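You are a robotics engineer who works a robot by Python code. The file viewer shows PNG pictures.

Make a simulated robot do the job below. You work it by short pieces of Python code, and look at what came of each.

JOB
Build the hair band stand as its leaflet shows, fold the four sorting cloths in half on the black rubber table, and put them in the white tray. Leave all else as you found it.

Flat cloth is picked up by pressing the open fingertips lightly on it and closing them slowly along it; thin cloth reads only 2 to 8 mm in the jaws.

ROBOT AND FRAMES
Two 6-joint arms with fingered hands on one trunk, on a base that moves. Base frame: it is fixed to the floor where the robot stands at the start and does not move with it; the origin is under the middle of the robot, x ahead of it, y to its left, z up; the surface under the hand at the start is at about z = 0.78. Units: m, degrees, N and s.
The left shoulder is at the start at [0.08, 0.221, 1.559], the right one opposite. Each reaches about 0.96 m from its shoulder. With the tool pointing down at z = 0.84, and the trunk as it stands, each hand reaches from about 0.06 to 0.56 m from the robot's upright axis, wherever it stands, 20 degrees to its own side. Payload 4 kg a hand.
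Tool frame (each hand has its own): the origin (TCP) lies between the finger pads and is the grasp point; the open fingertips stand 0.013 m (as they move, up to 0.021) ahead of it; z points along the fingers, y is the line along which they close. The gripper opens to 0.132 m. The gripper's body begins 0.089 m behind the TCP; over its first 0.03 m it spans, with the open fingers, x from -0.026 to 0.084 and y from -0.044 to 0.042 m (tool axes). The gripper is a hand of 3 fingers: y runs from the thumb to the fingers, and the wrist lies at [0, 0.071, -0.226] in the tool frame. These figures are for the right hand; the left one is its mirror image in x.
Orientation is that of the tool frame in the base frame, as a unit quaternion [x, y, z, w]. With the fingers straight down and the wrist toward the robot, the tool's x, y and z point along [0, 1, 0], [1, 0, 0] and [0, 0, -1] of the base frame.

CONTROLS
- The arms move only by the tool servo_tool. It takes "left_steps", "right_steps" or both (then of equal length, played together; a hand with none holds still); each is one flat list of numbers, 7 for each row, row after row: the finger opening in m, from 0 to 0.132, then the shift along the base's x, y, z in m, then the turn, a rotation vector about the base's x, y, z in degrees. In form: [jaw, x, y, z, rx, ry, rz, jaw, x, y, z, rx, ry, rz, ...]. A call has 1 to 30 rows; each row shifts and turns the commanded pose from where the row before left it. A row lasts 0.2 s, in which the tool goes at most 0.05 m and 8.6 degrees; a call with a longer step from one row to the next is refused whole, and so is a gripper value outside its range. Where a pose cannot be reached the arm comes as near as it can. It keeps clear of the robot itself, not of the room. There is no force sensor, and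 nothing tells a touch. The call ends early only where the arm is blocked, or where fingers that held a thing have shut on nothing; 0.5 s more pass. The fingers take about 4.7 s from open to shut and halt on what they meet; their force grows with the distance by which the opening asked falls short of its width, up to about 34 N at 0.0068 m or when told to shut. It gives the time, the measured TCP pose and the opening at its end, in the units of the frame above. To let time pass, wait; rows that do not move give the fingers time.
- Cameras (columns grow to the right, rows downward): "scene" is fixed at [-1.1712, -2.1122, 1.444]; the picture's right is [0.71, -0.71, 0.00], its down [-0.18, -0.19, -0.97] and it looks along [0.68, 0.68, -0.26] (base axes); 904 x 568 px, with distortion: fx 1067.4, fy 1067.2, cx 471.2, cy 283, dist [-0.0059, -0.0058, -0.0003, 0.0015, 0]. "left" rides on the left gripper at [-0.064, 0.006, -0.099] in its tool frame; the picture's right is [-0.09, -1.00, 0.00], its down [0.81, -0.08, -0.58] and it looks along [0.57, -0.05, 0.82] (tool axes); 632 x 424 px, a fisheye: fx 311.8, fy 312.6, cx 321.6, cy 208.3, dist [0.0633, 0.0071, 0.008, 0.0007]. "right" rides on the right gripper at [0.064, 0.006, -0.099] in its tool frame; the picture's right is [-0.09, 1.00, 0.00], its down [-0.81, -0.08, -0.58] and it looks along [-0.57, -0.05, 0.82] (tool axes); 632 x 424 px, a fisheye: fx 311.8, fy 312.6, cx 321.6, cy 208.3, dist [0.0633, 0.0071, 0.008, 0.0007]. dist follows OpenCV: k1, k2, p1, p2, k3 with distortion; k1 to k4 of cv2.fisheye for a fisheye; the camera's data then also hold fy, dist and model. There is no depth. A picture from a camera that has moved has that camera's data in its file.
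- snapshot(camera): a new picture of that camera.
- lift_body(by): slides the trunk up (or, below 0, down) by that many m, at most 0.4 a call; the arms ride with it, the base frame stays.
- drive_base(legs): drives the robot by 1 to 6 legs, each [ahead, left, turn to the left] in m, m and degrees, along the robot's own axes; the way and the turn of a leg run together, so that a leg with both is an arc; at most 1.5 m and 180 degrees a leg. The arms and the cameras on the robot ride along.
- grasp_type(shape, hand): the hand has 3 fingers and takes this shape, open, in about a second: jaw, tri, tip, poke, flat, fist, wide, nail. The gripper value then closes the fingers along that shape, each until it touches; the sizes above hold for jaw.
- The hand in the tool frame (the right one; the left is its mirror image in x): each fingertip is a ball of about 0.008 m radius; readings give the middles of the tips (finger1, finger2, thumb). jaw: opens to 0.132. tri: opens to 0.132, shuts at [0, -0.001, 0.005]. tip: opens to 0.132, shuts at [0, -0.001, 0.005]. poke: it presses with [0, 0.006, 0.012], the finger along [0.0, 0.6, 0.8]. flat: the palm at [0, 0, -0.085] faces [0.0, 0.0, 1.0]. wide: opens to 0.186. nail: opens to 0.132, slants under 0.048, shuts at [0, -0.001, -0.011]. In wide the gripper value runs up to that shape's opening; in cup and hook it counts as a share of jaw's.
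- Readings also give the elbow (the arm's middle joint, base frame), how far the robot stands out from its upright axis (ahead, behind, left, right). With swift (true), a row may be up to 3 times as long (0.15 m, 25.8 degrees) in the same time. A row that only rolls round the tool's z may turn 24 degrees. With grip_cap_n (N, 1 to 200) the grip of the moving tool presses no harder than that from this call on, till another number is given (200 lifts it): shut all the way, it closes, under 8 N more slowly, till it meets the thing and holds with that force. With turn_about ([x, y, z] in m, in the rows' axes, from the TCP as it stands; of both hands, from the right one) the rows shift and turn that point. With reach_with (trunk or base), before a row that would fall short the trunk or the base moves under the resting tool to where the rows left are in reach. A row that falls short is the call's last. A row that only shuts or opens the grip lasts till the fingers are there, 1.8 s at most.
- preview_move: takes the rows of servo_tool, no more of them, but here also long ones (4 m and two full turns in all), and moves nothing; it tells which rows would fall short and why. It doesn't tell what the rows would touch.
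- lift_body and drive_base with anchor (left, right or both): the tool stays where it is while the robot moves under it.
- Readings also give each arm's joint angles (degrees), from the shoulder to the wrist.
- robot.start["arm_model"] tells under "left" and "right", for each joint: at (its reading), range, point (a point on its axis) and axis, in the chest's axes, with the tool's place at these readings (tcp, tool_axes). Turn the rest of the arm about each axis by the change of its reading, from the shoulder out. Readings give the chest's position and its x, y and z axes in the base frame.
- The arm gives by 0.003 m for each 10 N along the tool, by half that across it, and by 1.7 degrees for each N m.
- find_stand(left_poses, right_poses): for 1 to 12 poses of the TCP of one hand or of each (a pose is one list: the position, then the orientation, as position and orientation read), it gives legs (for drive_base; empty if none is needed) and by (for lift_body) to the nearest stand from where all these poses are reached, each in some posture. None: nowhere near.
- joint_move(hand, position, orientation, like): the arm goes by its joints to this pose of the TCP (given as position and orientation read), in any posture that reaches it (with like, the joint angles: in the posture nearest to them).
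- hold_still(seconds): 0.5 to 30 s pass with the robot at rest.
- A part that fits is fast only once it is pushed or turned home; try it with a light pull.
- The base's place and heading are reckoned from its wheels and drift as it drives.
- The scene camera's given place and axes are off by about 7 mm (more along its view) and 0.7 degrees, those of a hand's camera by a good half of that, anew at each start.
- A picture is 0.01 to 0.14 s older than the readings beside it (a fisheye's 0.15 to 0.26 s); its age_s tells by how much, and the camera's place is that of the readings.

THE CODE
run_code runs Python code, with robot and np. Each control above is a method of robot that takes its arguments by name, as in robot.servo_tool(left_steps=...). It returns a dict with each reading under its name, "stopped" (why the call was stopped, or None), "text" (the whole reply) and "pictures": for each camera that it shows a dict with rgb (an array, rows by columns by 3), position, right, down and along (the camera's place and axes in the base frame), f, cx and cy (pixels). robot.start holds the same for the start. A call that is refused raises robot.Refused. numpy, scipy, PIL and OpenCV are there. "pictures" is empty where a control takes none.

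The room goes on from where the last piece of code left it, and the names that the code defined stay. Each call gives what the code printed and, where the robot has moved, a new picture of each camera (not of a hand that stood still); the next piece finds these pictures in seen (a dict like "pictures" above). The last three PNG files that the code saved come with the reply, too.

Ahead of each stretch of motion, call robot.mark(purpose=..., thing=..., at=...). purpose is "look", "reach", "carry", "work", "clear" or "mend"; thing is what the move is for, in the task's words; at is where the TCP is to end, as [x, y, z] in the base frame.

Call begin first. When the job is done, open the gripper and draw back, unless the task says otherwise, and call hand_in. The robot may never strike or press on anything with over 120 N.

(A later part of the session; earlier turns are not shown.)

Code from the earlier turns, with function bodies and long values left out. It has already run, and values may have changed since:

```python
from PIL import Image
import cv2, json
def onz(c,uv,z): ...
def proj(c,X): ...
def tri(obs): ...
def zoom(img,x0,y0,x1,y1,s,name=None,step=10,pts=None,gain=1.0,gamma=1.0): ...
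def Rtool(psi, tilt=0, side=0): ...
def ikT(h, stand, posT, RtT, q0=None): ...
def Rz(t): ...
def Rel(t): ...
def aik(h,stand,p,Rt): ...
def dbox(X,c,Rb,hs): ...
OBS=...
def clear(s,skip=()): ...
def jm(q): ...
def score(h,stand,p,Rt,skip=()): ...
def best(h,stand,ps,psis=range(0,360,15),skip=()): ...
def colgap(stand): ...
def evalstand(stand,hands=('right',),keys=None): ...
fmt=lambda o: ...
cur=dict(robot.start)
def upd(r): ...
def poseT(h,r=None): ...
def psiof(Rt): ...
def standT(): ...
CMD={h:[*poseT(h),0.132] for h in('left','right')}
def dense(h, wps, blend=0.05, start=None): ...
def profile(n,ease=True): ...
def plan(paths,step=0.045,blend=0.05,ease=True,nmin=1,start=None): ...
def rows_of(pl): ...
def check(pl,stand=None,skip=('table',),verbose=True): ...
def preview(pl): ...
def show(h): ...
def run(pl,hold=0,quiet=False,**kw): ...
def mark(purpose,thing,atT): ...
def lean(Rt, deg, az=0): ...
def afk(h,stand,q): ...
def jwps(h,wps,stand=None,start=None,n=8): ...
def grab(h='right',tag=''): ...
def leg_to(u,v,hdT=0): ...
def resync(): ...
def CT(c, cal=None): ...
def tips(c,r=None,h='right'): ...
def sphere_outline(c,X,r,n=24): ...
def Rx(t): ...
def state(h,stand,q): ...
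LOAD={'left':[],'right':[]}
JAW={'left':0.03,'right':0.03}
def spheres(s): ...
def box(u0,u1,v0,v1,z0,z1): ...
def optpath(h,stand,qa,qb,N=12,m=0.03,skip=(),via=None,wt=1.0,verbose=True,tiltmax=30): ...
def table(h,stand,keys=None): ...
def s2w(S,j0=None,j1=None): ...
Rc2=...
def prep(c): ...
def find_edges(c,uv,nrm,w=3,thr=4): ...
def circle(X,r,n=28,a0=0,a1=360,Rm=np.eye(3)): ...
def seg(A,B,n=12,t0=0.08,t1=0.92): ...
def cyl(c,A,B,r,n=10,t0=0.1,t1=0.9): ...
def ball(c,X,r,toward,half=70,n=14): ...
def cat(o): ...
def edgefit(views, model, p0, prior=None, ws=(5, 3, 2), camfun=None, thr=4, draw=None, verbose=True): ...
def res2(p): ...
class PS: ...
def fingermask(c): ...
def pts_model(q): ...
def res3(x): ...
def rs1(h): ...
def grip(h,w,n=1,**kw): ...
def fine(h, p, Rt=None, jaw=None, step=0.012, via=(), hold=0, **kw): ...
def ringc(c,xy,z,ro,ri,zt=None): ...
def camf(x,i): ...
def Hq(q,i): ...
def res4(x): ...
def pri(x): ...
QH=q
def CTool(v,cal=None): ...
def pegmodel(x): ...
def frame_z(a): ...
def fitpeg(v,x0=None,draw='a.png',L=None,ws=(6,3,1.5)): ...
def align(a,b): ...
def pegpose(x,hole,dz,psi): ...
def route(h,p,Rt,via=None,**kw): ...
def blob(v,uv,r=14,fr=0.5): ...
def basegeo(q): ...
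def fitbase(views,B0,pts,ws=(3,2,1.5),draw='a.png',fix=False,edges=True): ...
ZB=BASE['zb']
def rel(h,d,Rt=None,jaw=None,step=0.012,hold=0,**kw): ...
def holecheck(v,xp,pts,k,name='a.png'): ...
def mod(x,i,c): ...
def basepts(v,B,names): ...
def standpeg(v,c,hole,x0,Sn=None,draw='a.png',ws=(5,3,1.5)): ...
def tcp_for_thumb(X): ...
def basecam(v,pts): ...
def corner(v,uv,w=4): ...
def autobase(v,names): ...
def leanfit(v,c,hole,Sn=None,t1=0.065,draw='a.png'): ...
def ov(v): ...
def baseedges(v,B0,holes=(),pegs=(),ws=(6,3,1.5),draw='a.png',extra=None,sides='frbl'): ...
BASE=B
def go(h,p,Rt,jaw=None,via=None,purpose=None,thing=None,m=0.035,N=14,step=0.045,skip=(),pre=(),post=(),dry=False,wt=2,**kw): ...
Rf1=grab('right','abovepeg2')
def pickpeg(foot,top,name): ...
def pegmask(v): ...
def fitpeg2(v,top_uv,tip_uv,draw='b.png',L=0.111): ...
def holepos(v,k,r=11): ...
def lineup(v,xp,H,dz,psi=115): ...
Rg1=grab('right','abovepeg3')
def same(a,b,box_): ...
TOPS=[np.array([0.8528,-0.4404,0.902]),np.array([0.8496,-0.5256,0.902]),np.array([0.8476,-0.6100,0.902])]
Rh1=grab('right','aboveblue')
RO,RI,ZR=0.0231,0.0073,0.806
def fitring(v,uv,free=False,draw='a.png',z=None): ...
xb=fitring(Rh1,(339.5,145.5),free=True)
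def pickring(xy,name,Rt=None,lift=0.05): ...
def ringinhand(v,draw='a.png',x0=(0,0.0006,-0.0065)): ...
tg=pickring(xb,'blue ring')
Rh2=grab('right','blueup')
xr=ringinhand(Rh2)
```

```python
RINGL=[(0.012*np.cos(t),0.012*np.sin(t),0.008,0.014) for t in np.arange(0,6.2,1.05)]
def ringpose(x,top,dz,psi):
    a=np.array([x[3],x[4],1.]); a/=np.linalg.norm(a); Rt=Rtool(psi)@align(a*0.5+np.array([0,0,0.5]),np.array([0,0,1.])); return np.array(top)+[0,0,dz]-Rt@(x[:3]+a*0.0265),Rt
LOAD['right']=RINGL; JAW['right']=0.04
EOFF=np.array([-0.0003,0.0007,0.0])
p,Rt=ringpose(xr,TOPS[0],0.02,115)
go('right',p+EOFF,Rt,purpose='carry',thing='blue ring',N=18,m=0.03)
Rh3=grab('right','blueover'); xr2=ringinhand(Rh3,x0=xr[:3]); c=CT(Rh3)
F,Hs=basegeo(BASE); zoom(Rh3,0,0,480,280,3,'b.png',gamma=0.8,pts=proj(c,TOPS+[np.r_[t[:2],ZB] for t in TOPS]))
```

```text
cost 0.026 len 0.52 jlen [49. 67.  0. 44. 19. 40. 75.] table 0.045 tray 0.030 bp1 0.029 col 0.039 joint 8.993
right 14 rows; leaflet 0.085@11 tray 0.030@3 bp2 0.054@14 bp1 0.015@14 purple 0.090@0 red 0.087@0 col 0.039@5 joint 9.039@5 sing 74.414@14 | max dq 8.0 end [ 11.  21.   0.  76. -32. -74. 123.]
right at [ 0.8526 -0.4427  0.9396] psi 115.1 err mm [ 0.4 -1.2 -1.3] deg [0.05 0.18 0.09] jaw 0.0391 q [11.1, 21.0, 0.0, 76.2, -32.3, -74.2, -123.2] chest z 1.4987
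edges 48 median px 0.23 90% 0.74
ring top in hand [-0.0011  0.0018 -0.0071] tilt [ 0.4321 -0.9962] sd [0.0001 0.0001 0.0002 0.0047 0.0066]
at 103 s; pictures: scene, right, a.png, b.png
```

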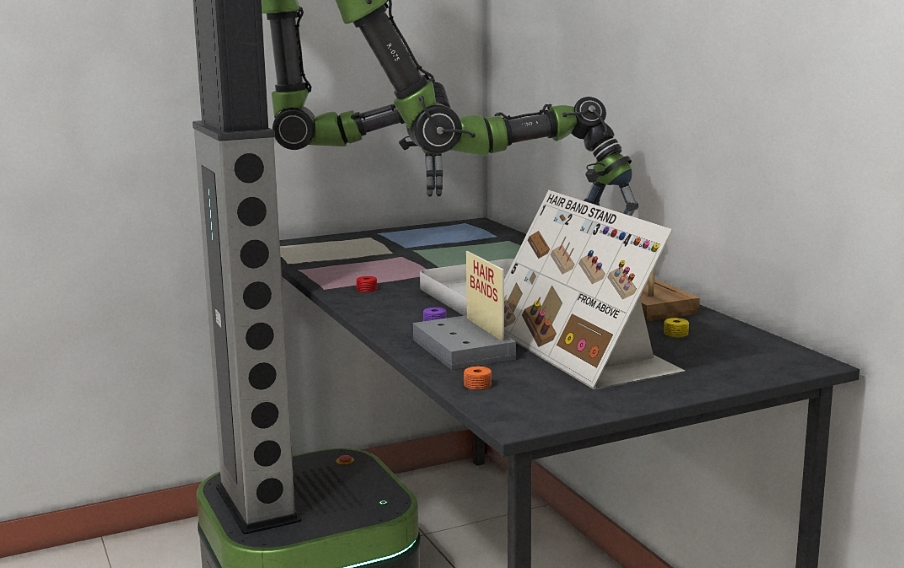

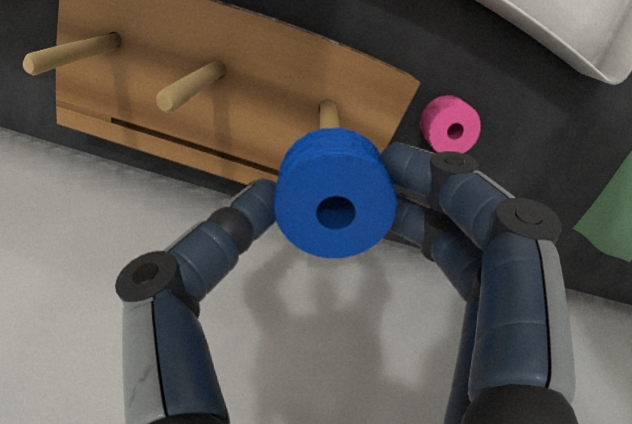

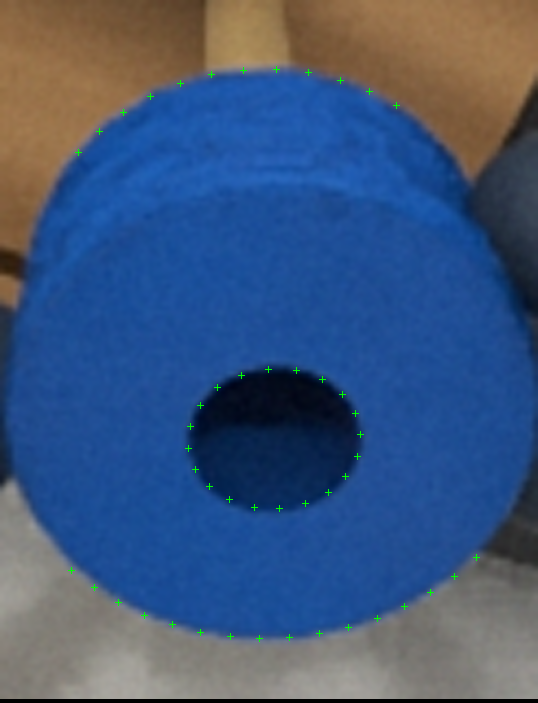

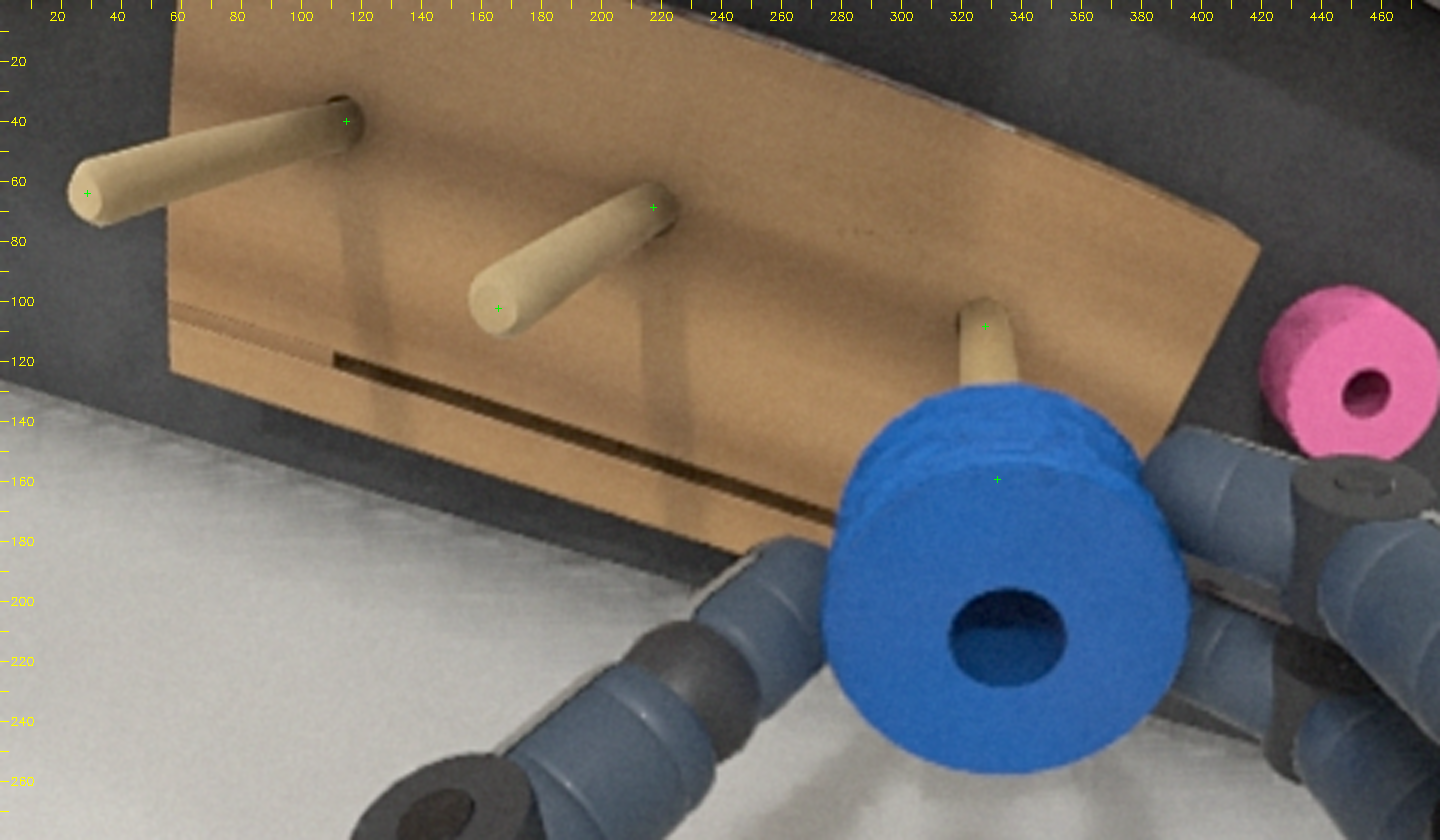

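```python
def thread(name,top,xr,v,zseat,dxy=(0,0)):
    pm,Rm=v['pose']; a=np.array([xr[3],xr[4],1.]); a/=np.linalg.norm(a); bot=pm+Rm@(xr[:3]+a*0.0265); d=np.array(top)-bot; d[:2]+=dxy; print('peg top - ring bottom',d)
    e0=poseT('right')[0]-CMD['right'][0]; p0=CMD['right'][0].copy(); pend=p0+[d[0],d[1],zseat+0.0003-bot[2]]
    mark('carry',name,pend)
    pl=plan({'right':[(p0+[d[0],d[1],d[2]+0.006],),(p0+[d[0],d[1],d[2]-0.009],)]},step=0.007,blend=0.002); run(pl)
    v2=grab('right',name+' thread'); sh,s_=same(v,v2,(300,185,372,240)); e1=poseT('right')[0]-CMD['right'][0]; print('ring shift',sh,s_,'deflection',e1-e0)
    if np.abs(sh).max()>2 or (e1-e0)[2]>0.002: print('NOT THREADED'); return None
    pl=plan({'right':[(pend,)]},step=0.016); check(pl); run(pl); v3=grab('right',name+' seat'); print('seat deflection',poseT('right')[0]-CMD['right'][0]-e0)
    return v3
def letgo(name,zup=0.935):
    p=CMD['right'][0].copy(); mark('clear',name,[p[0],p[1],zup]); grip('right',0.052); v=grab('right',name+' open')
    pl=plan({'right':[([p[0],p[1],zup],None,0.056)]},step=0.035); run(pl); return v,grab('right',name+' done')
v3=thread('blue ring',TOPS[0],xr2,Rh3,ZB)
if v3 is not None:
    v4,v5=letgo('blue ring'); Image.fromarray(np.hstack([zoom(v,220,80,450,330,2.5,gamma=0.8) for v in (v3,v4)])).save('a.png')
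```

```text
peg top - ring bottom [ 0.0001  0.0005 -0.0183]
right at [ 0.8529 -0.4418  0.9124] psi 115.0 err mm [ 0.7 -0.8 -1.3] deg [-0.01  0.03 -0.03] jaw 0.0391 q [11.0, 21.1, 0.0, 71.6, -33.2, -70.3, -120.3] chest z 1.4987
ring shift [0 0] 0.99167067 deflection [0.0002 0.0005 0.0001]
right 7 rows; tray 0.077@7 base -0.002@7 bp2 0.023@5 bp1 -0.011@1 joint 44.435@0 reach 0.048@7 sing 58.557@7 | max dq 3.0 end [ 11.  24.   0.  54. -37. -59. 111.]
right at [ 0.8531 -0.4418  0.836 ] psi 115.0 err mm [ 0.9 -0.8 -1. ] deg [-0.01  0.03 -0.03] jaw 0.0388 q [11.0, 24.0, 0.0, 54.1, -37.3, -58.4, -111.1] chest z 1.4987
seat deflection [0.0005 0.0004 0.0004]
grip 0.052 [[0.0116, 0.0329, 0.0048], [-0.0119, 0.0325, 0.0046], [0.0005, -0.0346, 0.004]] None [ 0.8531 -0.4419  0.8362]
right at [ 0.8519 -0.4422  0.9348] psi 115.1 err mm [-0.3 -1.2 -0.2] deg [-0.12 -0.01  0.09] jaw 0.0562 q [11.1, 20.7, 0.0, 75.8, -32.5, -73.5, -122.6] chest z 1.4987
at 109 s; pictures: scene, right, a.png
```

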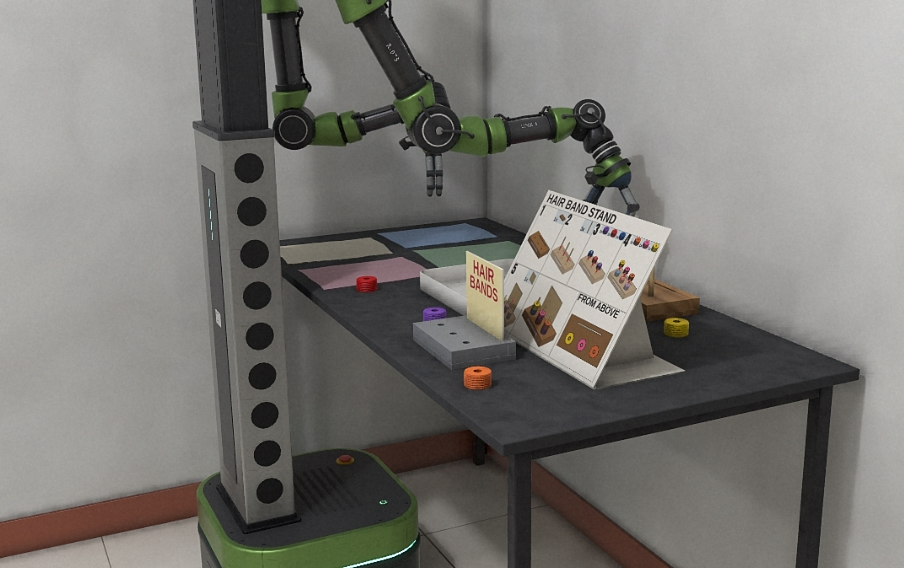

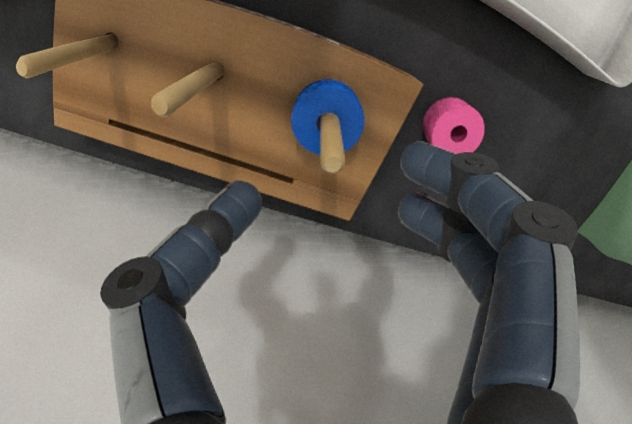

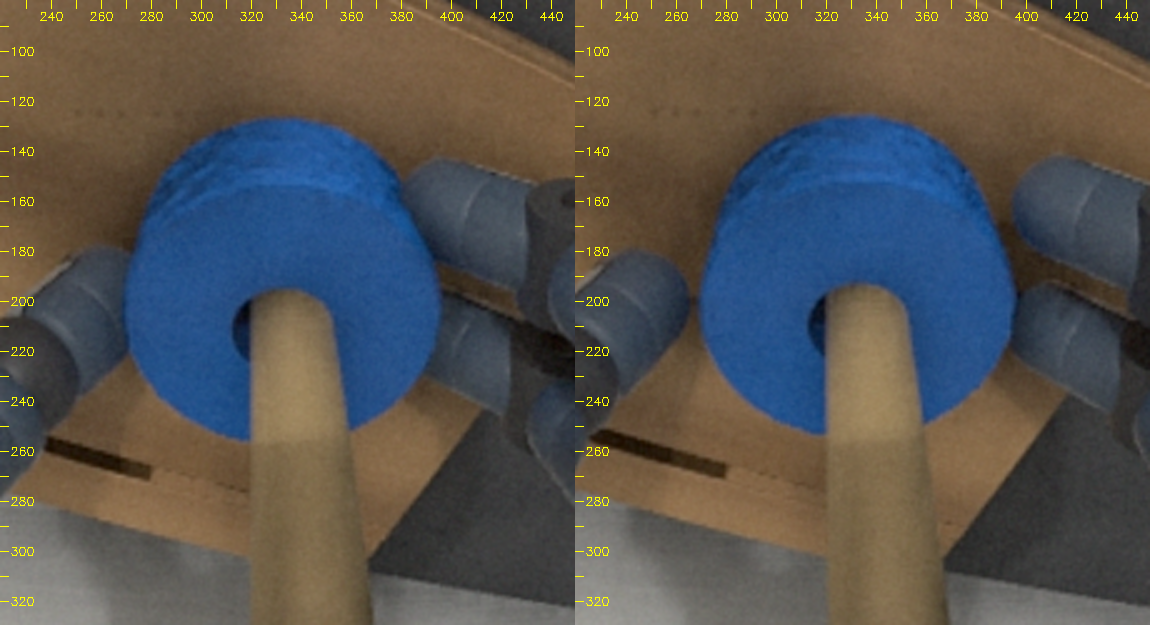

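```python
OBS['r1']=box(0.829,0.876,-0.464,-0.417,0.8,0.843); LOAD['right']=[]; JAW['right']=0.06; OBS.pop('red')
go('right',(0.3785,-0.160,0.845),Rtool(148),0.064,purpose='reach',thing='red ring',N=18,m=0.035)
Ri1=grab('right','abovered'); print(proj(CT(Ri1),[0.3785,-0.160,ZR]))
```

```text
cost 0.031 len 0.57 jlen [99. 53.  0. 44. 18. 30. 62.] tray 0.035 bp1 0.034 joint 12.189
right 15 rows; leaflet 0.090@2 tray 0.036@12 bp2 0.044@0 bp1 0.031@0 r1 0.079@0 col 0.062@8 joint 12.239@12 sing 73.609@0 | max dq 12.0 end [ -89.  -32.    0.  113.  -34. -102.   60.]
right at [ 0.3788 -0.1613  0.8457] psi 147.8 err mm [ 0.3 -1.3  0.7] deg [ 0.02  0.16 -0.2 ] jaw 0.0638 q [-88.7, -32.5, 0.0, 113.6, -34.1, -102.3, -59.7] chest z 1.4987
[[329.3178 157.4055]]
at 113 s; pictures: scene, right
```

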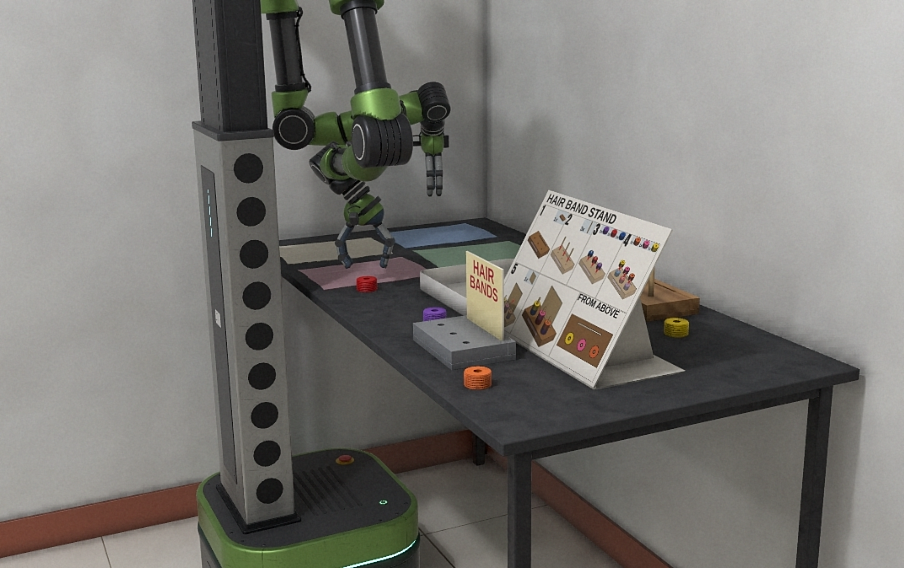

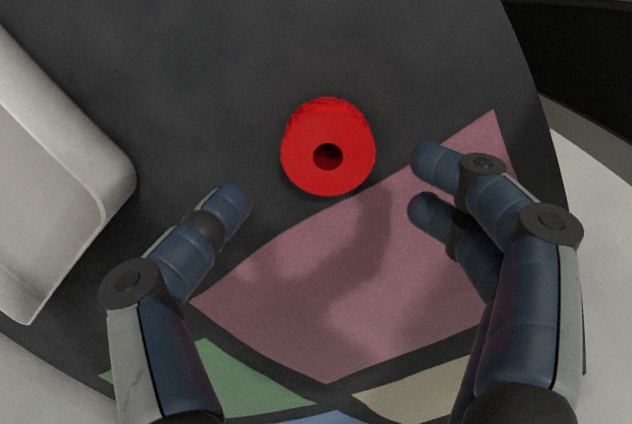

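```python
xb=fitring(Ri1,(328,156.5))
tg=pickring(xb,'red ring')
mark('carry','red ring',tg+[0,0,0.04]); rel('right',[0.003,0,0.04],step=0.02)
Ri2=grab('right','redup'); xr=ringinhand(Ri2,x0=(-0.001,0.0015,-0.0072))
if 0.035<cur['right_gripper_width']<0.045:
    LOAD['right']=RINGL; JAW['right']=0.04
    p,Rt=ringpose(xr,TOPS[1],0.02,112)
    go('right',p+EOFF,Rt,purpose='carry',thing='red ring',N=20,m=0.03)
    Ri3=grab('right','redover'); xr2=ringinhand(Ri3,x0=xr[:3]); c=CT(Ri3)
    zoom(Ri3,100,0,580,280,3,'b.png',gamma=0.8,pts=proj(c,TOPS+[np.r_[t[:2],ZB] for t in TOPS]))
```

```text
edges 36 median px 0.14 90% 0.37
ring [ 0.379  -0.161   0.806   0.7777  0.0231  0.0074]
right 3 rows; tray 0.057@3 col 0.090@0 joint 13.002@0 sing 96.100@3 | max dq 3.0 end [-88. -30.   0. 104. -33. -96.  56.]
right at [ 0.3792 -0.1606  0.7989] psi 147.8 err mm [-0.  -0.7 -0.4] deg [ 0.02  0.16 -0.2 ] jaw 0.0575 q [-88.5, -30.1, 0.0, 104.1, -33.5, -96.4, -55.9] chest z 1.4987
grip 0.0396 [[0.0128, 0.0282, 0.0055], [-0.0113, 0.0268, 0.0049], [0.0002, -0.0272, 0.0034]] None [ 0.3793 -0.1607  0.7989]
right at [ 0.3823 -0.1607  0.8393] psi 147.8 err mm [ 0.1 -0.8 -0. ] deg [ 0.02  0.16 -0.2 ] jaw 0.0396 q [-87.4, -32.1, 0.0, 112.3, -34.4, -100.8, -60.2] chest z 1.4987
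edges 48 median px 0.21 90% 0.70
ring top in hand [ 0.0003  0.0025 -0.0074] tilt [ 0.5563 -1.042 ] sd [0.0001 0.0001 0.0002 0.0046 0.0067]
cost 0.036 len 0.65 jlen [107.  57.   0.  42.  21.  31.  66.] table 0.037 tray 0.030 bp2 0.029 bp1 0.030 joint 15.490
right 16 rows; leaflet 0.077@13 tray 0.030@5 bp3 0.053@16 bp2 0.015@16 bp1 0.029@14 r1 0.081@14 col 0.074@6 joint 14.423@0 reach 0.091@16 sing 69.545@16 | max dq 12.0 end [ 20.  25.   0.  70. -30. -70. 127.]
right at [ 0.8509 -0.5276  0.9404] psi 112.1 err mm [ 0.3 -0.8 -0.6] deg [-0.23  0.07  0.11] jaw 0.0395 q [19.8, 24.8, 0.0, 70.5, -30.6, -69.4, -127.1] chest z 1.4987
edges 48 median px 0.22 90% 0.75
ring top in hand [ 0.0003  0.0021 -0.0072] tilt [ 0.4298 -0.8772] sd [0.0001 0.0001 0.0002 0.0047 0.0066]
at 121 s; pictures: scene, right, a.png, b.png
```

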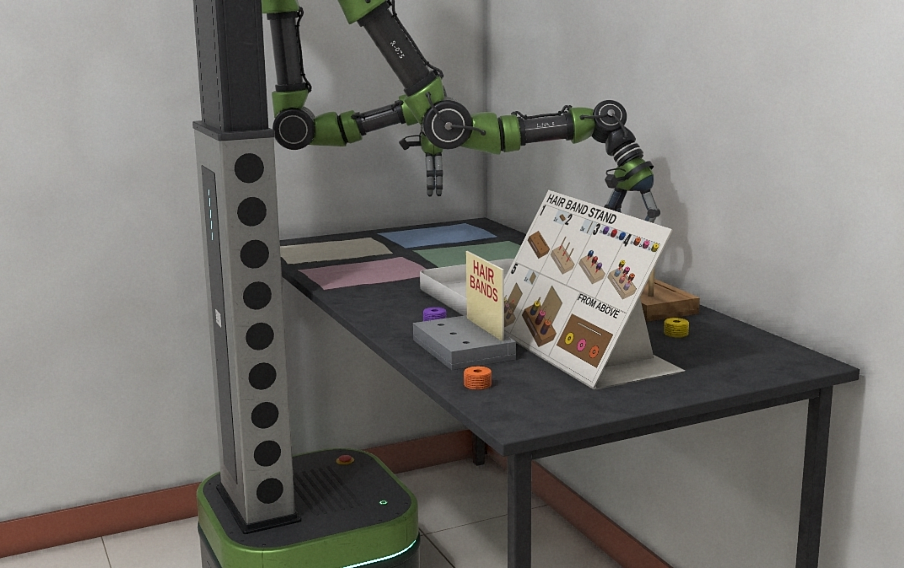

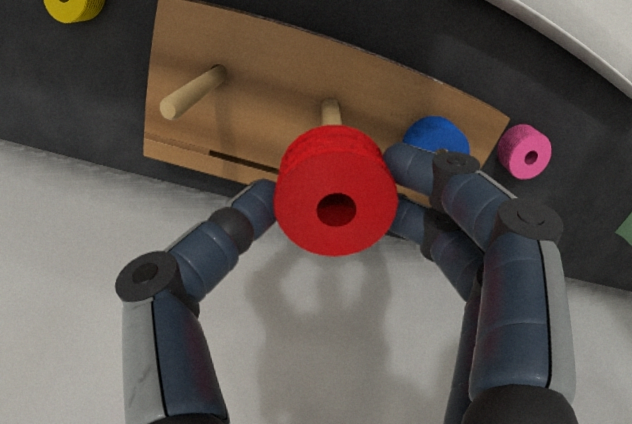

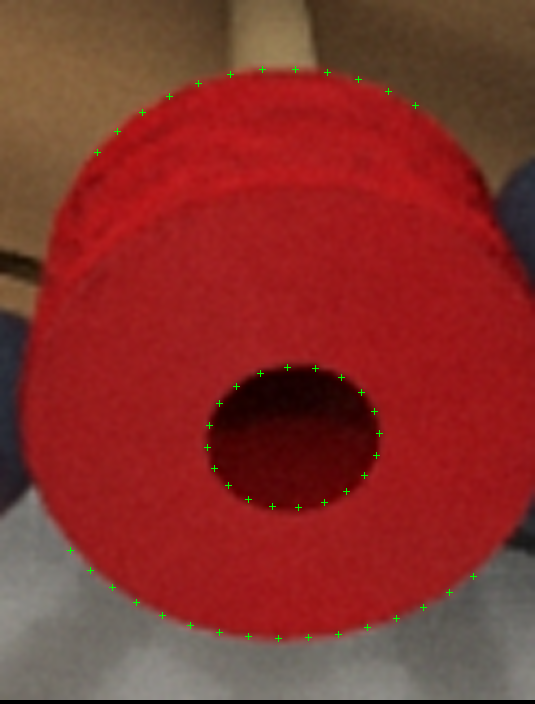

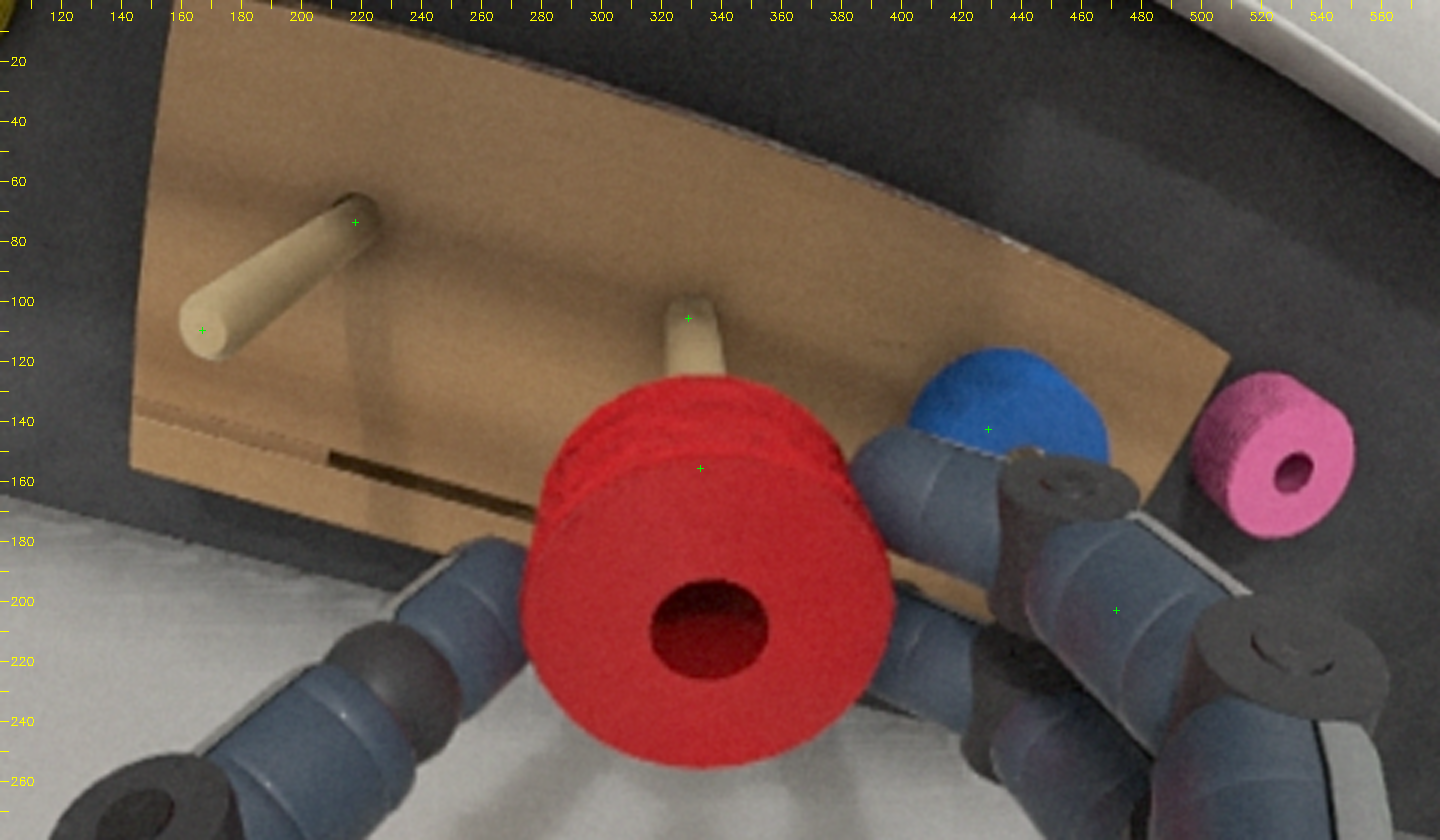

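```python
def letgo(name,zup=0.935):
    p=CMD['right'][0].copy(); mark('clear',name,[p[0],p[1],zup]); grip('right',0.05); v=grab('right',name+' open')
    pl=plan({'right':[([p[0],p[1],zup],None,0.05)]},step=0.035); run(pl); return v,grab('right',name+' done')
v3=thread('red ring',TOPS[1],xr2,Ri3,ZB,dxy=(-0.0005,0))
if v3 is not None:
    v4,v5=letgo('red ring'); Image.fromarray(np.hstack([zoom(v,220,80,520,330,2.5,gamma=0.8) for v in (v3,v4)])).save('a.png')
```

```text
peg top - ring bottom [-0.0007  0.0006 -0.0192]
right at [ 0.8506 -0.5267  0.9122] psi 112.1 err mm [ 0.7 -0.5 -0.7] deg [-0.12  0.11  0.11] jaw 0.0391 q [19.7, 25.1, 0.0, 65.4, -31.6, -65.4, -124.3] chest z 1.4987
ring shift [-3  0] 0.981693 deflection [ 0.0004  0.0004 -0.    ]
NOT THREADED
at 123 s; pictures: scene, right
```

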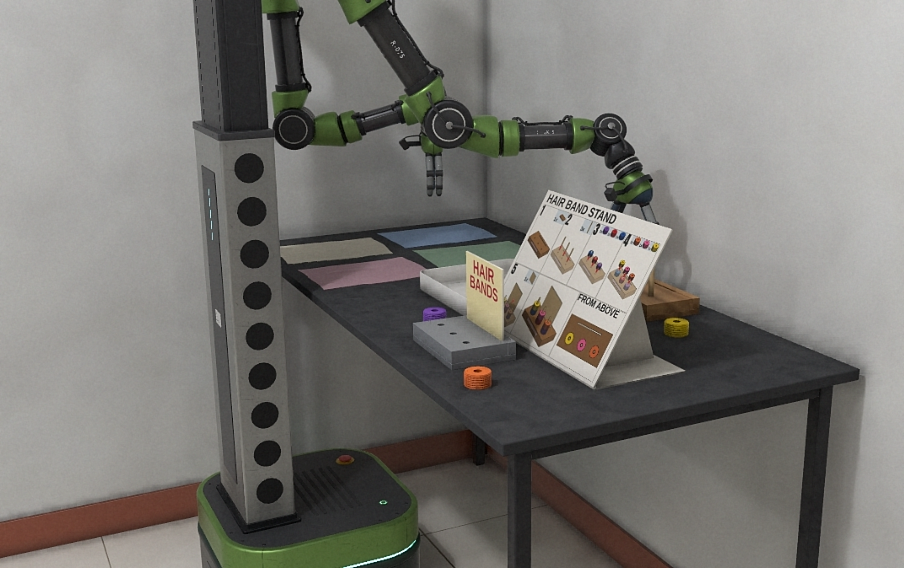

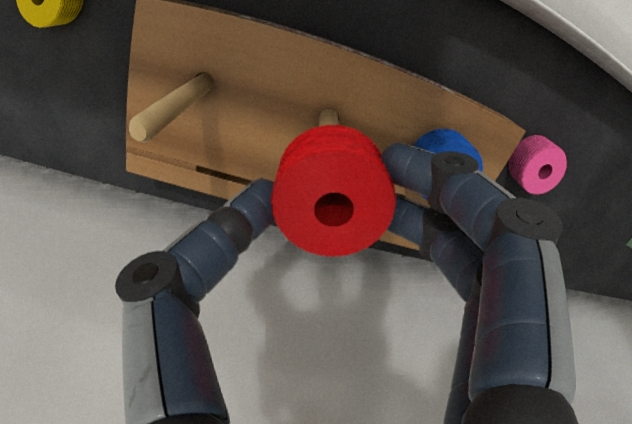

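```python
def thread(name,top,xr,v,zseat,dxy=(0,0)):
    pm,Rm=v['pose']; a=np.array([xr[3],xr[4],1.]); a/=np.linalg.norm(a); bot=pm+Rm@(xr[:3]+a*0.0265); d=np.array(top)-bot; d[:2]+=dxy; print('peg top - ring bottom',d)
    e0=poseT('right')[0]-CMD['right'][0]; p0=CMD['right'][0].copy(); pend=p0+[d[0],d[1],zseat+0.0001-bot[2]]
    mark('carry',name,pend)
    pl=plan({'right':[(p0+[d[0],d[1],d[2]+0.006],),(p0+[d[0],d[1],d[2]-0.009],)]},step=0.007,blend=0.002); run(pl)
    v2=grab('right',name+' thread'); sh,s_=same(v,v2,(300,185,372,240)); e1=poseT('right')[0]-CMD['right'][0]; print('ring shift',sh,s_,'deflection',e1-e0)
    if abs(sh[1])>2 or abs(sh[0])>5 or (e1-e0)[2]>0.002: print('NOT THREADED'); return None
    pl=plan({'right':[(pend,)]},step=0.016); check(pl); run(pl); v3=grab('right',name+' seat'); print('seat deflection',poseT('right')[0]-CMD['right'][0]-e0)
    return v3
p=CMD['right'][0].copy(); p[2]=ZB+0.0193+0.0007; p[1]+=0.0006
pl=plan({'right':[(p,)]},step=0.016); check(pl); run(pl); v3=grab('right','red seat')
v4,v5=letgo('red ring'); Image.fromarray(np.hstack([zoom(v,220,80,520,330,2.5,gamma=0.8) for v in (v3,v4)])).save('a.png')
```

```text
right 7 rows; leaflet 0.080@7 tray 0.076@7 base -0.003@7 bp3 0.021@5 bp2 -0.011@1 bp1 0.014@7 r1 0.012@7 joint 42.912@7 reach 0.031@7 sing 52.335@7 | max dq 4.0 end [ 20.  29.   0.  45. -37. -52. 114.]
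right at [ 0.8502 -0.5265  0.8356] psi 112.1 err mm [ 0.3 -0.9 -0.4] deg [-0.12  0.11  0.11] jaw 0.0392 q [19.7, 29.0, 0.0, 46.0, -37.0, -52.5, -114.1] chest z 1.4987
grip 0.0494 [[0.0121, 0.0323, 0.0051], [-0.0119, 0.0331, 0.0057], [0.0007, -0.0336, 0.0045]] None [ 0.8499 -0.5264  0.8357]
right at [ 0.8502 -0.5262  0.9346] psi 112.1 err mm [ 0.3 -0.5 -0.4] deg [-0.23  0.07  0.11] jaw 0.0498 q [19.7, 24.7, 0.0, 69.8, -30.8, -68.7, -126.5] chest z 1.4987
at 127 s; pictures: scene, right, a.png
```

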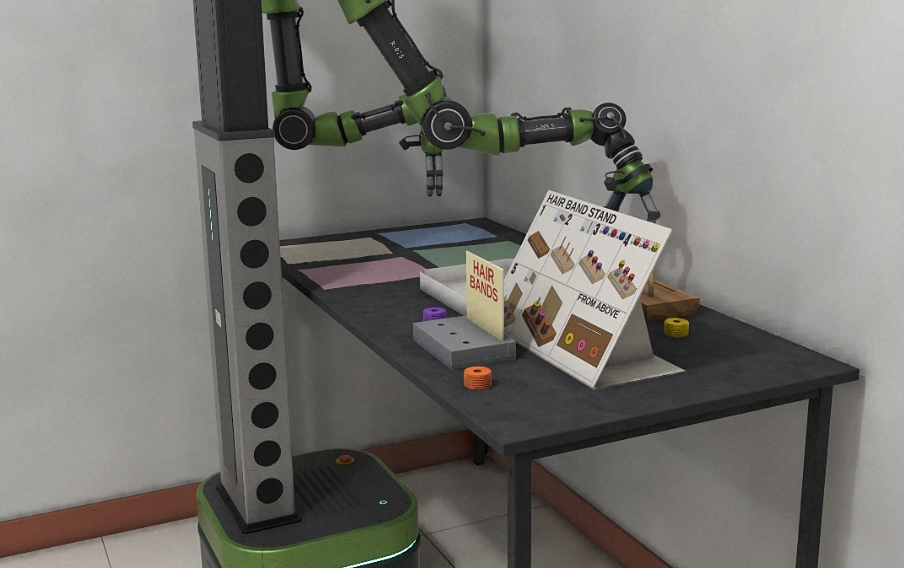

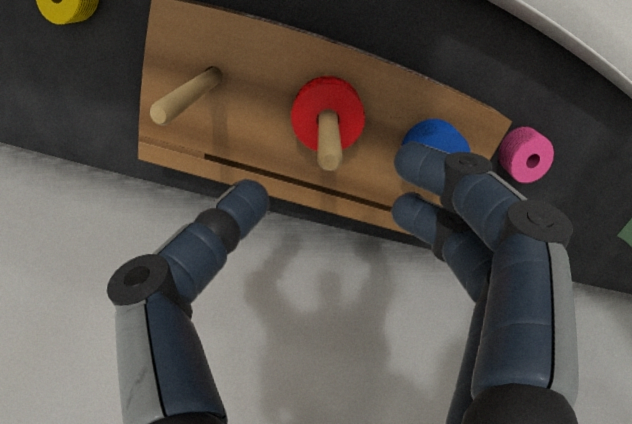

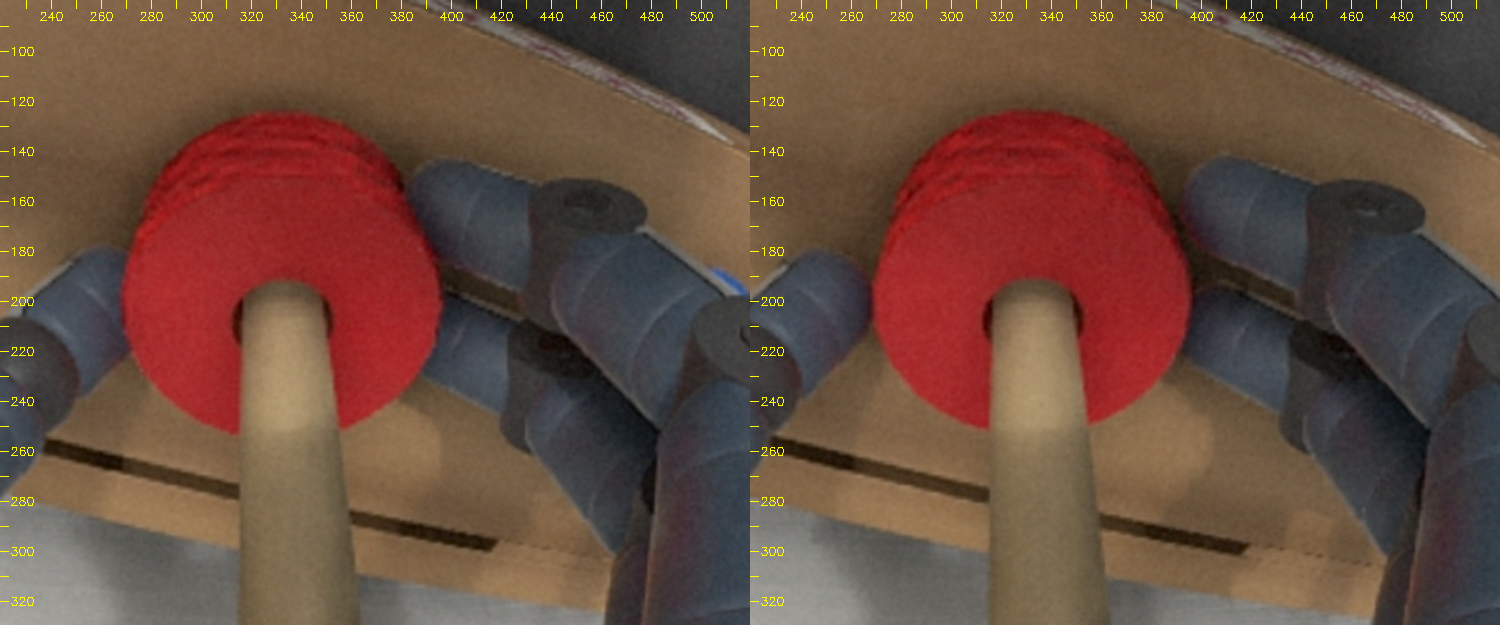

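```python
OBS['r2']=box(0.826,0.873,-0.549,-0.502,0.8,0.843); LOAD['right']=[]; JAW['right']=0.058
TK3={'purple':[(0.415,-0.4645,0.8),(0.415,-0.4645,0.845)],'h3':[(0.8476,-0.61,0.835),(0.8476,-0.61,0.94)],'orange':[(0.3355,-0.827,0.8),(0.3355,-0.827,0.85)],'pink':[(0.8336,-0.333,0.8),(0.8336,-0.333,0.93)],'h2':[(0.8496,-0.5256,0.862)],'yellow':[(0.809,-0.754,0.8),(0.809,-0.754,0.93)],'h1':[(0.8528,-0.44,0.862)]}
SK=('table','base','holder','tray','purple','r1','r2','bp1','bp2','bp3')
def bestp(h,stand,ps,psis,fam=1):
    b=(-9,None,None)
    for psi in psis:
        rr=[score(h,stand,p,Rtool(psi),SK) for p in ps]
        if any(r[1] is None or r[1]['q'][6]*fam<-20 for r in rr): continue
        r=min(rr,key=lambda t:t[0])
        if r[0]>b[0]: b=(round(r[0],3),psi,r[2])
    return b
out=[]
for u in (0.25,0.265):
  for v in (-0.26,-0.3,-0.34,-0.38,-0.42):
    for z in (1.50,1.53):
      for hd in (0,8):
        s_=(u,v,z,hd)
        if colgap(s_)<0.038: continue
        o={k:bestp('right',s_,ps,range(0,200,10)) for k,ps in TK3.items()}; out.append((min(x[0] for x in o.values()),s_,o))
out.sort(key=lambda t:-t[0])
for a,s_,o in out[:14]: print(s_,round(colgap(s_),3),fmt(o))
```

```text
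(0.25, -0.3, 1.53, 8) 0.049 purple:0.051/140/leaflet h3:0.043/80/leaflet orange:0.052/10/joint pink:0.092/170/sing h2:0.060/70/leaflet yellow:0.029/80/reach h1:0.082/100/leaflet
(0.25, -0.34, 1.53, 8) 0.049 purple:0.050/150/leaflet h3:0.043/80/leaflet orange:0.056/10/col pink:0.075/180/joint h2:0.056/70/joint yellow:0.029/70/reach h1:0.075/100/leaflet
(0.25, -0.42, 1.53, 8) 0.049 purple:0.044/150/joint h3:0.039/90/leaflet orange:0.049/50/col pink:0.031/190/reach h2:0.059/80/reach yellow:0.028/60/joint h1:0.064/120/leaflet
(0.25, -0.38, 1.53, 8) 0.049 purple:0.050/150/leaflet h3:0.040/80/joint orange:0.048/40/col pink:0.053/180/reach h2:0.056/80/leaflet yellow:0.027/70/leaflet h1:0.068/110/leaflet
(0.265, -0.34, 1.53, 0) 0.051 purple:0.051/140/joint h3:0.046/80/reach orange:0.049/0/col pink:0.054/180/reach h2:0.062/80/leaflet yellow:0.027/80/leaflet h1:0.076/110/leaflet
(0.265, -0.38, 1.53, 0) 0.051 purple:0.050/150/leaflet h3:0.044/90/leaflet orange:0.035/70/col pink:0.034/190/reach h2:0.060/90/leaflet yellow:0.026/70/reach h1:0.070/120/leaflet
(0.25, -0.26, 1.5, 8) 0.049 purple:0.051/140/joint h3:0.026/70/leaflet orange:0.049/10/joint pink:0.104/150/wall h2:0.045/70/leaflet yellow:0.025/70/leaflet h1:0.079/100/leaflet
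(0.25, -0.38, 1.5, 0) 0.066 purple:0.050/150/leaflet h3:0.032/80/joint orange:0.030/80/col pink:0.049/180/reach h2:0.049/80/leaflet yellow:0.025/60/leaflet h1:0.062/110/leaflet
(0.25, -0.3, 1.5, 8) 0.049 purple:0.050/150/leaflet h3:0.024/70/leaflet orange:0.052/10/joint pink:0.102/150/leaflet h2:0.038/70/leaflet yellow:0.024/60/leaflet h1:0.067/100/leaflet
(0.25, -0.26, 1.53, 8) 0.049 purple:0.051/140/leaflet h3:0.045/80/leaflet orange:0.049/10/joint pink:0.100/160/wall h2:0.066/70/leaflet yellow:0.023/90/reach h1:0.092/100/leaflet
(0.25, -0.34, 1.53, 0) 0.066 purple:0.051/140/leaflet h3:0.042/90/reach orange:0.050/0/col pink:0.037/190/joint h2:0.059/90/reach yellow:0.023/90/leaflet h1:0.075/120/reach
(0.265, -0.3, 1.53, 0) 0.051 purple:0.051/140/leaflet h3:0.046/80/reach orange:0.067/0/sign pink:0.070/170/reach h2:0.061/80/leaflet yellow:0.023/90/leaflet h1:0.081/110/leaflet
(0.265, -0.34, 1.5, 0) 0.051 purple:0.050/150/leaflet h3:0.025/80/leaflet orange:0.045/0/col pink:0.081/170/leaflet h2:0.043/70/leaflet yellow:0.022/60/leaflet h1:0.062/90/joint
(0.265, -0.3, 1.5, 0) 0.051 purple:0.051/140/leaflet h3:0.029/70/joint orange:0.059/10/sign pink:0.098/160/leaflet h2:0.043/70/leaflet yellow:0.021/60/reach h1:0.068/100/leaflet
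at 127 s; pictures: none, as the robot has not moved
```

```python
SB=(0.25,-0.31,1.53,8)
def in_now(stand_then,p,Rt):
    s0=standT(); Ra=Rz(np.radians(stand_then[3])); Rb=Rz(np.radians(s0[3])); d=Ra.T@(np.array(p)-[stand_then[0],stand_then[1],stand_then[2]])
    return Rb@d+[s0[0],s0[1],s0[2]],Rb@Ra.T@Rt
def carry_cmd(s0,s1):
    Rr=Rz(np.radians(s1[3]-s0[3]))
    for h in CMD: CMD[h]=[Rr@(CMD[h][0]-np.array(s0[:3]))+np.array(s1[:3]),Rr@CMD[h][1],CMD[h][2]]
def lift(by):
    s0=standT(); r=upd(robot.lift_body(by=by)); carry_cmd(s0,standT()); print('lift',r['stopped'],np.round(standT(),4))
def drive(u,v,hd):
    s0=standT(); r=upd(robot.drive_base(legs=[leg_to(u,v,hd)])); carry_cmd(s0,standT()); print('drive',r['stopped'],np.round(standT(),4)); show('right'); show('left')
pB=(0.415,-0.4645,0.865)
mark('reach','purple ring',pB); lift(0.031)
p,Rt=in_now(SB,pB,Rtool(140)); print(p,psiof(Rt))
go('right',p,Rt,0.064,purpose='reach',thing='purple ring',N=18)
mark('reach','purple ring',pB); drive(SB[0],SB[1],SB[3])
Rj1=grab('right','abovepurple')
```

```text
lift None [ 0.2338 -0.0668  1.53    0.5   ]
[ 0.3773 -0.2415  0.865 ] 132.5
cost 0.032 len 0.57 jlen [101.  66.   0.  46.  25.  31.  78.] leaflet 0.042 tray 0.035 bp2 0.040 bp1 0.048 col 0.047 joint 15.379
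right 16 rows; leaflet 0.042@3 tray 0.036@11 bp3 0.065@0 bp2 0.039@2 bp1 0.047@2 r1 0.095@3 r2 0.091@3 col 0.047@9 joint 14.868@16 reach 0.088@0 sing 68.796@0 | max dq 13.0 end [ -82.  -41.    0.  115.  -30. -100.   49.]
right at [ 0.3772 -0.242   0.8647] psi 132.3 err mm [-0.  -0.5 -0.3] deg [ 0.16 -0.04 -0.17] jaw 0.0631 q [-82.1, -41.6, 0.0, 115.1, -29.9, -100.3, -48.0] chest z 1.5296
drive None [ 0.2501 -0.3097  1.5296  8.2   ]
right at [ 0.4165 -0.4701  0.8644] psi 140.0 err mm [ 0.9 -6.5 -0.6] deg [ 0.19  0.13 -0.2 ] jaw 0.0631 q [-82.0, -41.6, 0.0, 115.1, -30.0, -100.3, -48.1] chest z 1.5296
left at [ 0.6529 -0.1042  0.9827] psi -101.8 err mm [ 1.7 -8.8  0.4] deg [ 0.23  0.03 -0.16] jaw 0.06 q [-22.8, -4.2, 0.0, 109.8, -41.3, -103.8, -98.0] chest z 1.5296
at 135 s; pictures: scene, right, left
```

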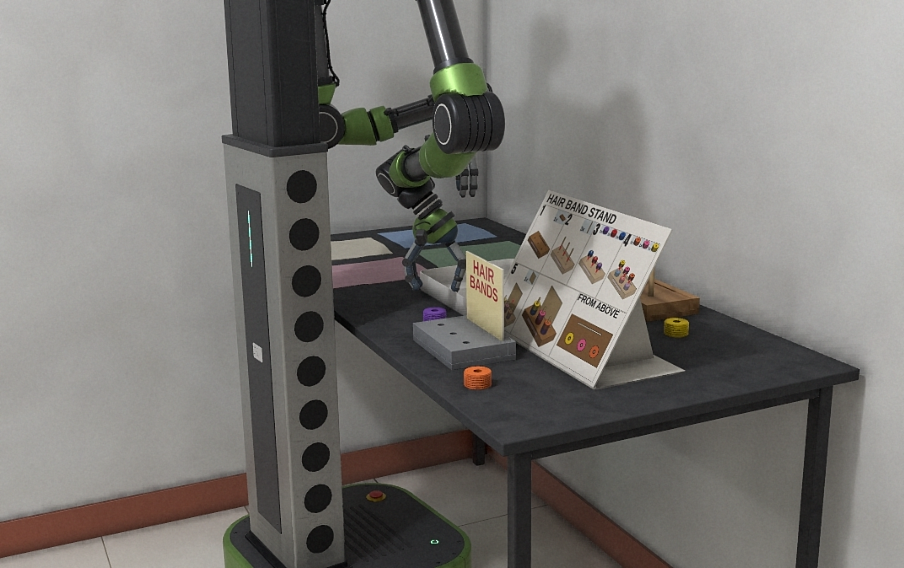

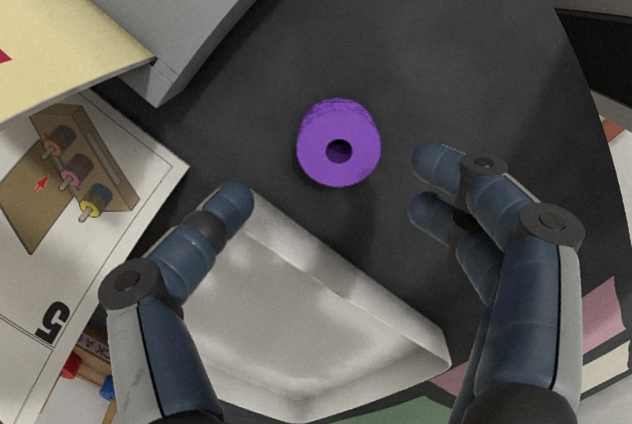

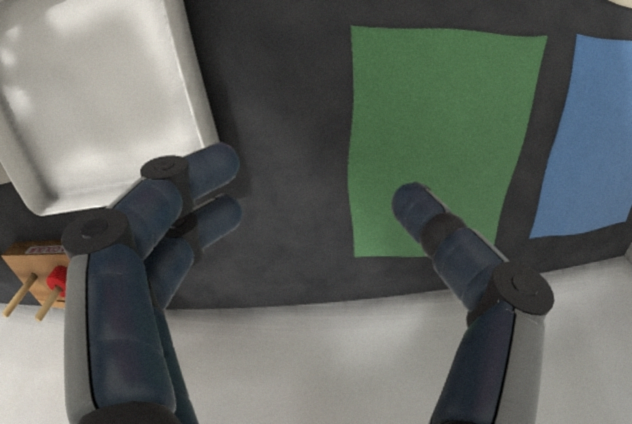

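```python
r=robot.snapshot(camera='right'); print(r.keys()); print(r['text'][:1500])
print(cur['chest position'],cur['robot x, y, heading'],cur['chest axes'])
print(r['pictures']['right']['position'],Rj1['position'],seen['right']['position'])
```

```text
dict_keys(['stopped', 'text', 'taken', 'pictures'])
taken
[0.1371, -0.3802, 1.5296] [0.1363, -0.374, -10.7] [[0.9824, -0.187, -0.0009], [0.187, 0.9824, 0.0021], [0.0005, -0.0022, 1.0]]
[ 0.183  -0.6085  0.9632] [ 0.183  -0.6085  0.9632] [ 0.183  -0.6085  0.9632]
at 135 s; pictures: none, as the robot has not moved
```

```python
xb=fitring(Rj1,(339,151.5)); c=CT(Rj1)
print('leaflet corner',onz(c,[corner(Rj1,(189,166))],0.781),'before',onz(CT(Rc2),[corner(Rc2,(314,175))],0.781))
print('holder far-left',onz(c,[(157,108)],0.815), 'before',np.r_[QH['hc1'],0]+Rz(QH['ha1'])@[0.0655,0.0956,0])
a=robot.snapshot(camera='right')['pictures']['right']; print(same(Rj1,a,(300,100,380,190)))
```

```text
edges 35 median px 0.13 90% 0.44
ring [ 0.4163 -0.4612  0.806   0.7791  0.0231  0.0074]
leaflet corner [[ 0.5022 -0.5183  0.781 ]] before [[ 0.499  -0.5228  0.781 ]]
holder far-left [[ 0.4615 -0.5512  0.815 ]] before [ 0.461  -0.5542  0.    ]
(array([0, 0]), np.float32(0.99569273))
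at 135 s; pictures: a.png
```

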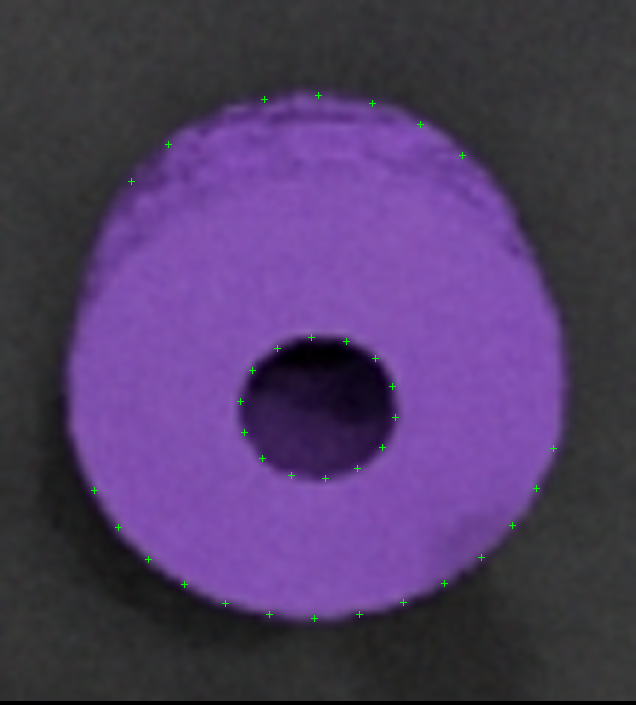

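```python
OBS.pop('purple')
e=CMD['right'][0]-poseT('right')[0]; Rt=CMD['right'][1]; tg=np.r_[xb[:2],0.800]-Rt@[0,0.0006,0]+e
mark('reach','purple ring',tg)
pl=plan({'right':[(tg+[0,0,0.035],Rt,0.064),(tg,Rt,0.064)]},step=0.02,blend=0.006); check(pl); run(pl)
Rj2=grab('right','atpurple'); print(cur['chest position'],cur['robot x, y, heading'])
xr=ringinhand(Rj2,x0=(0,0.0006,-0.0065))
```

```text
right 5 rows; leaflet 0.054@5 sign 0.058@0 tray 0.021@5 holder 0.053@5 joint 14.820@0 sing 92.908@5 | max dq 4.0 end [-82. -36.   0. 101. -30. -93.  45.]
right at [ 0.4161 -0.4603  0.8001] psi 140.0 err mm [ 0.3 -5.3 -0.5] deg [ 0.16 -0.03 -0.2 ] jaw 0.0631 q [-82.1, -36.0, 0.0, 101.2, -29.5, -93.1, -43.9] chest z 1.5296
[0.1376, -0.3779, 1.5296] [0.1364, -0.3738, -10.7]
edges 48 median px 0.21 90% 0.57
ring top in hand [ 0.0002  0.0004 -0.005 ] tilt [ 0.2515 -0.0726] sd [0.0001 0.0001 0.0002 0.0046 0.0069]
at 136 s; pictures: scene, right, a.png
```

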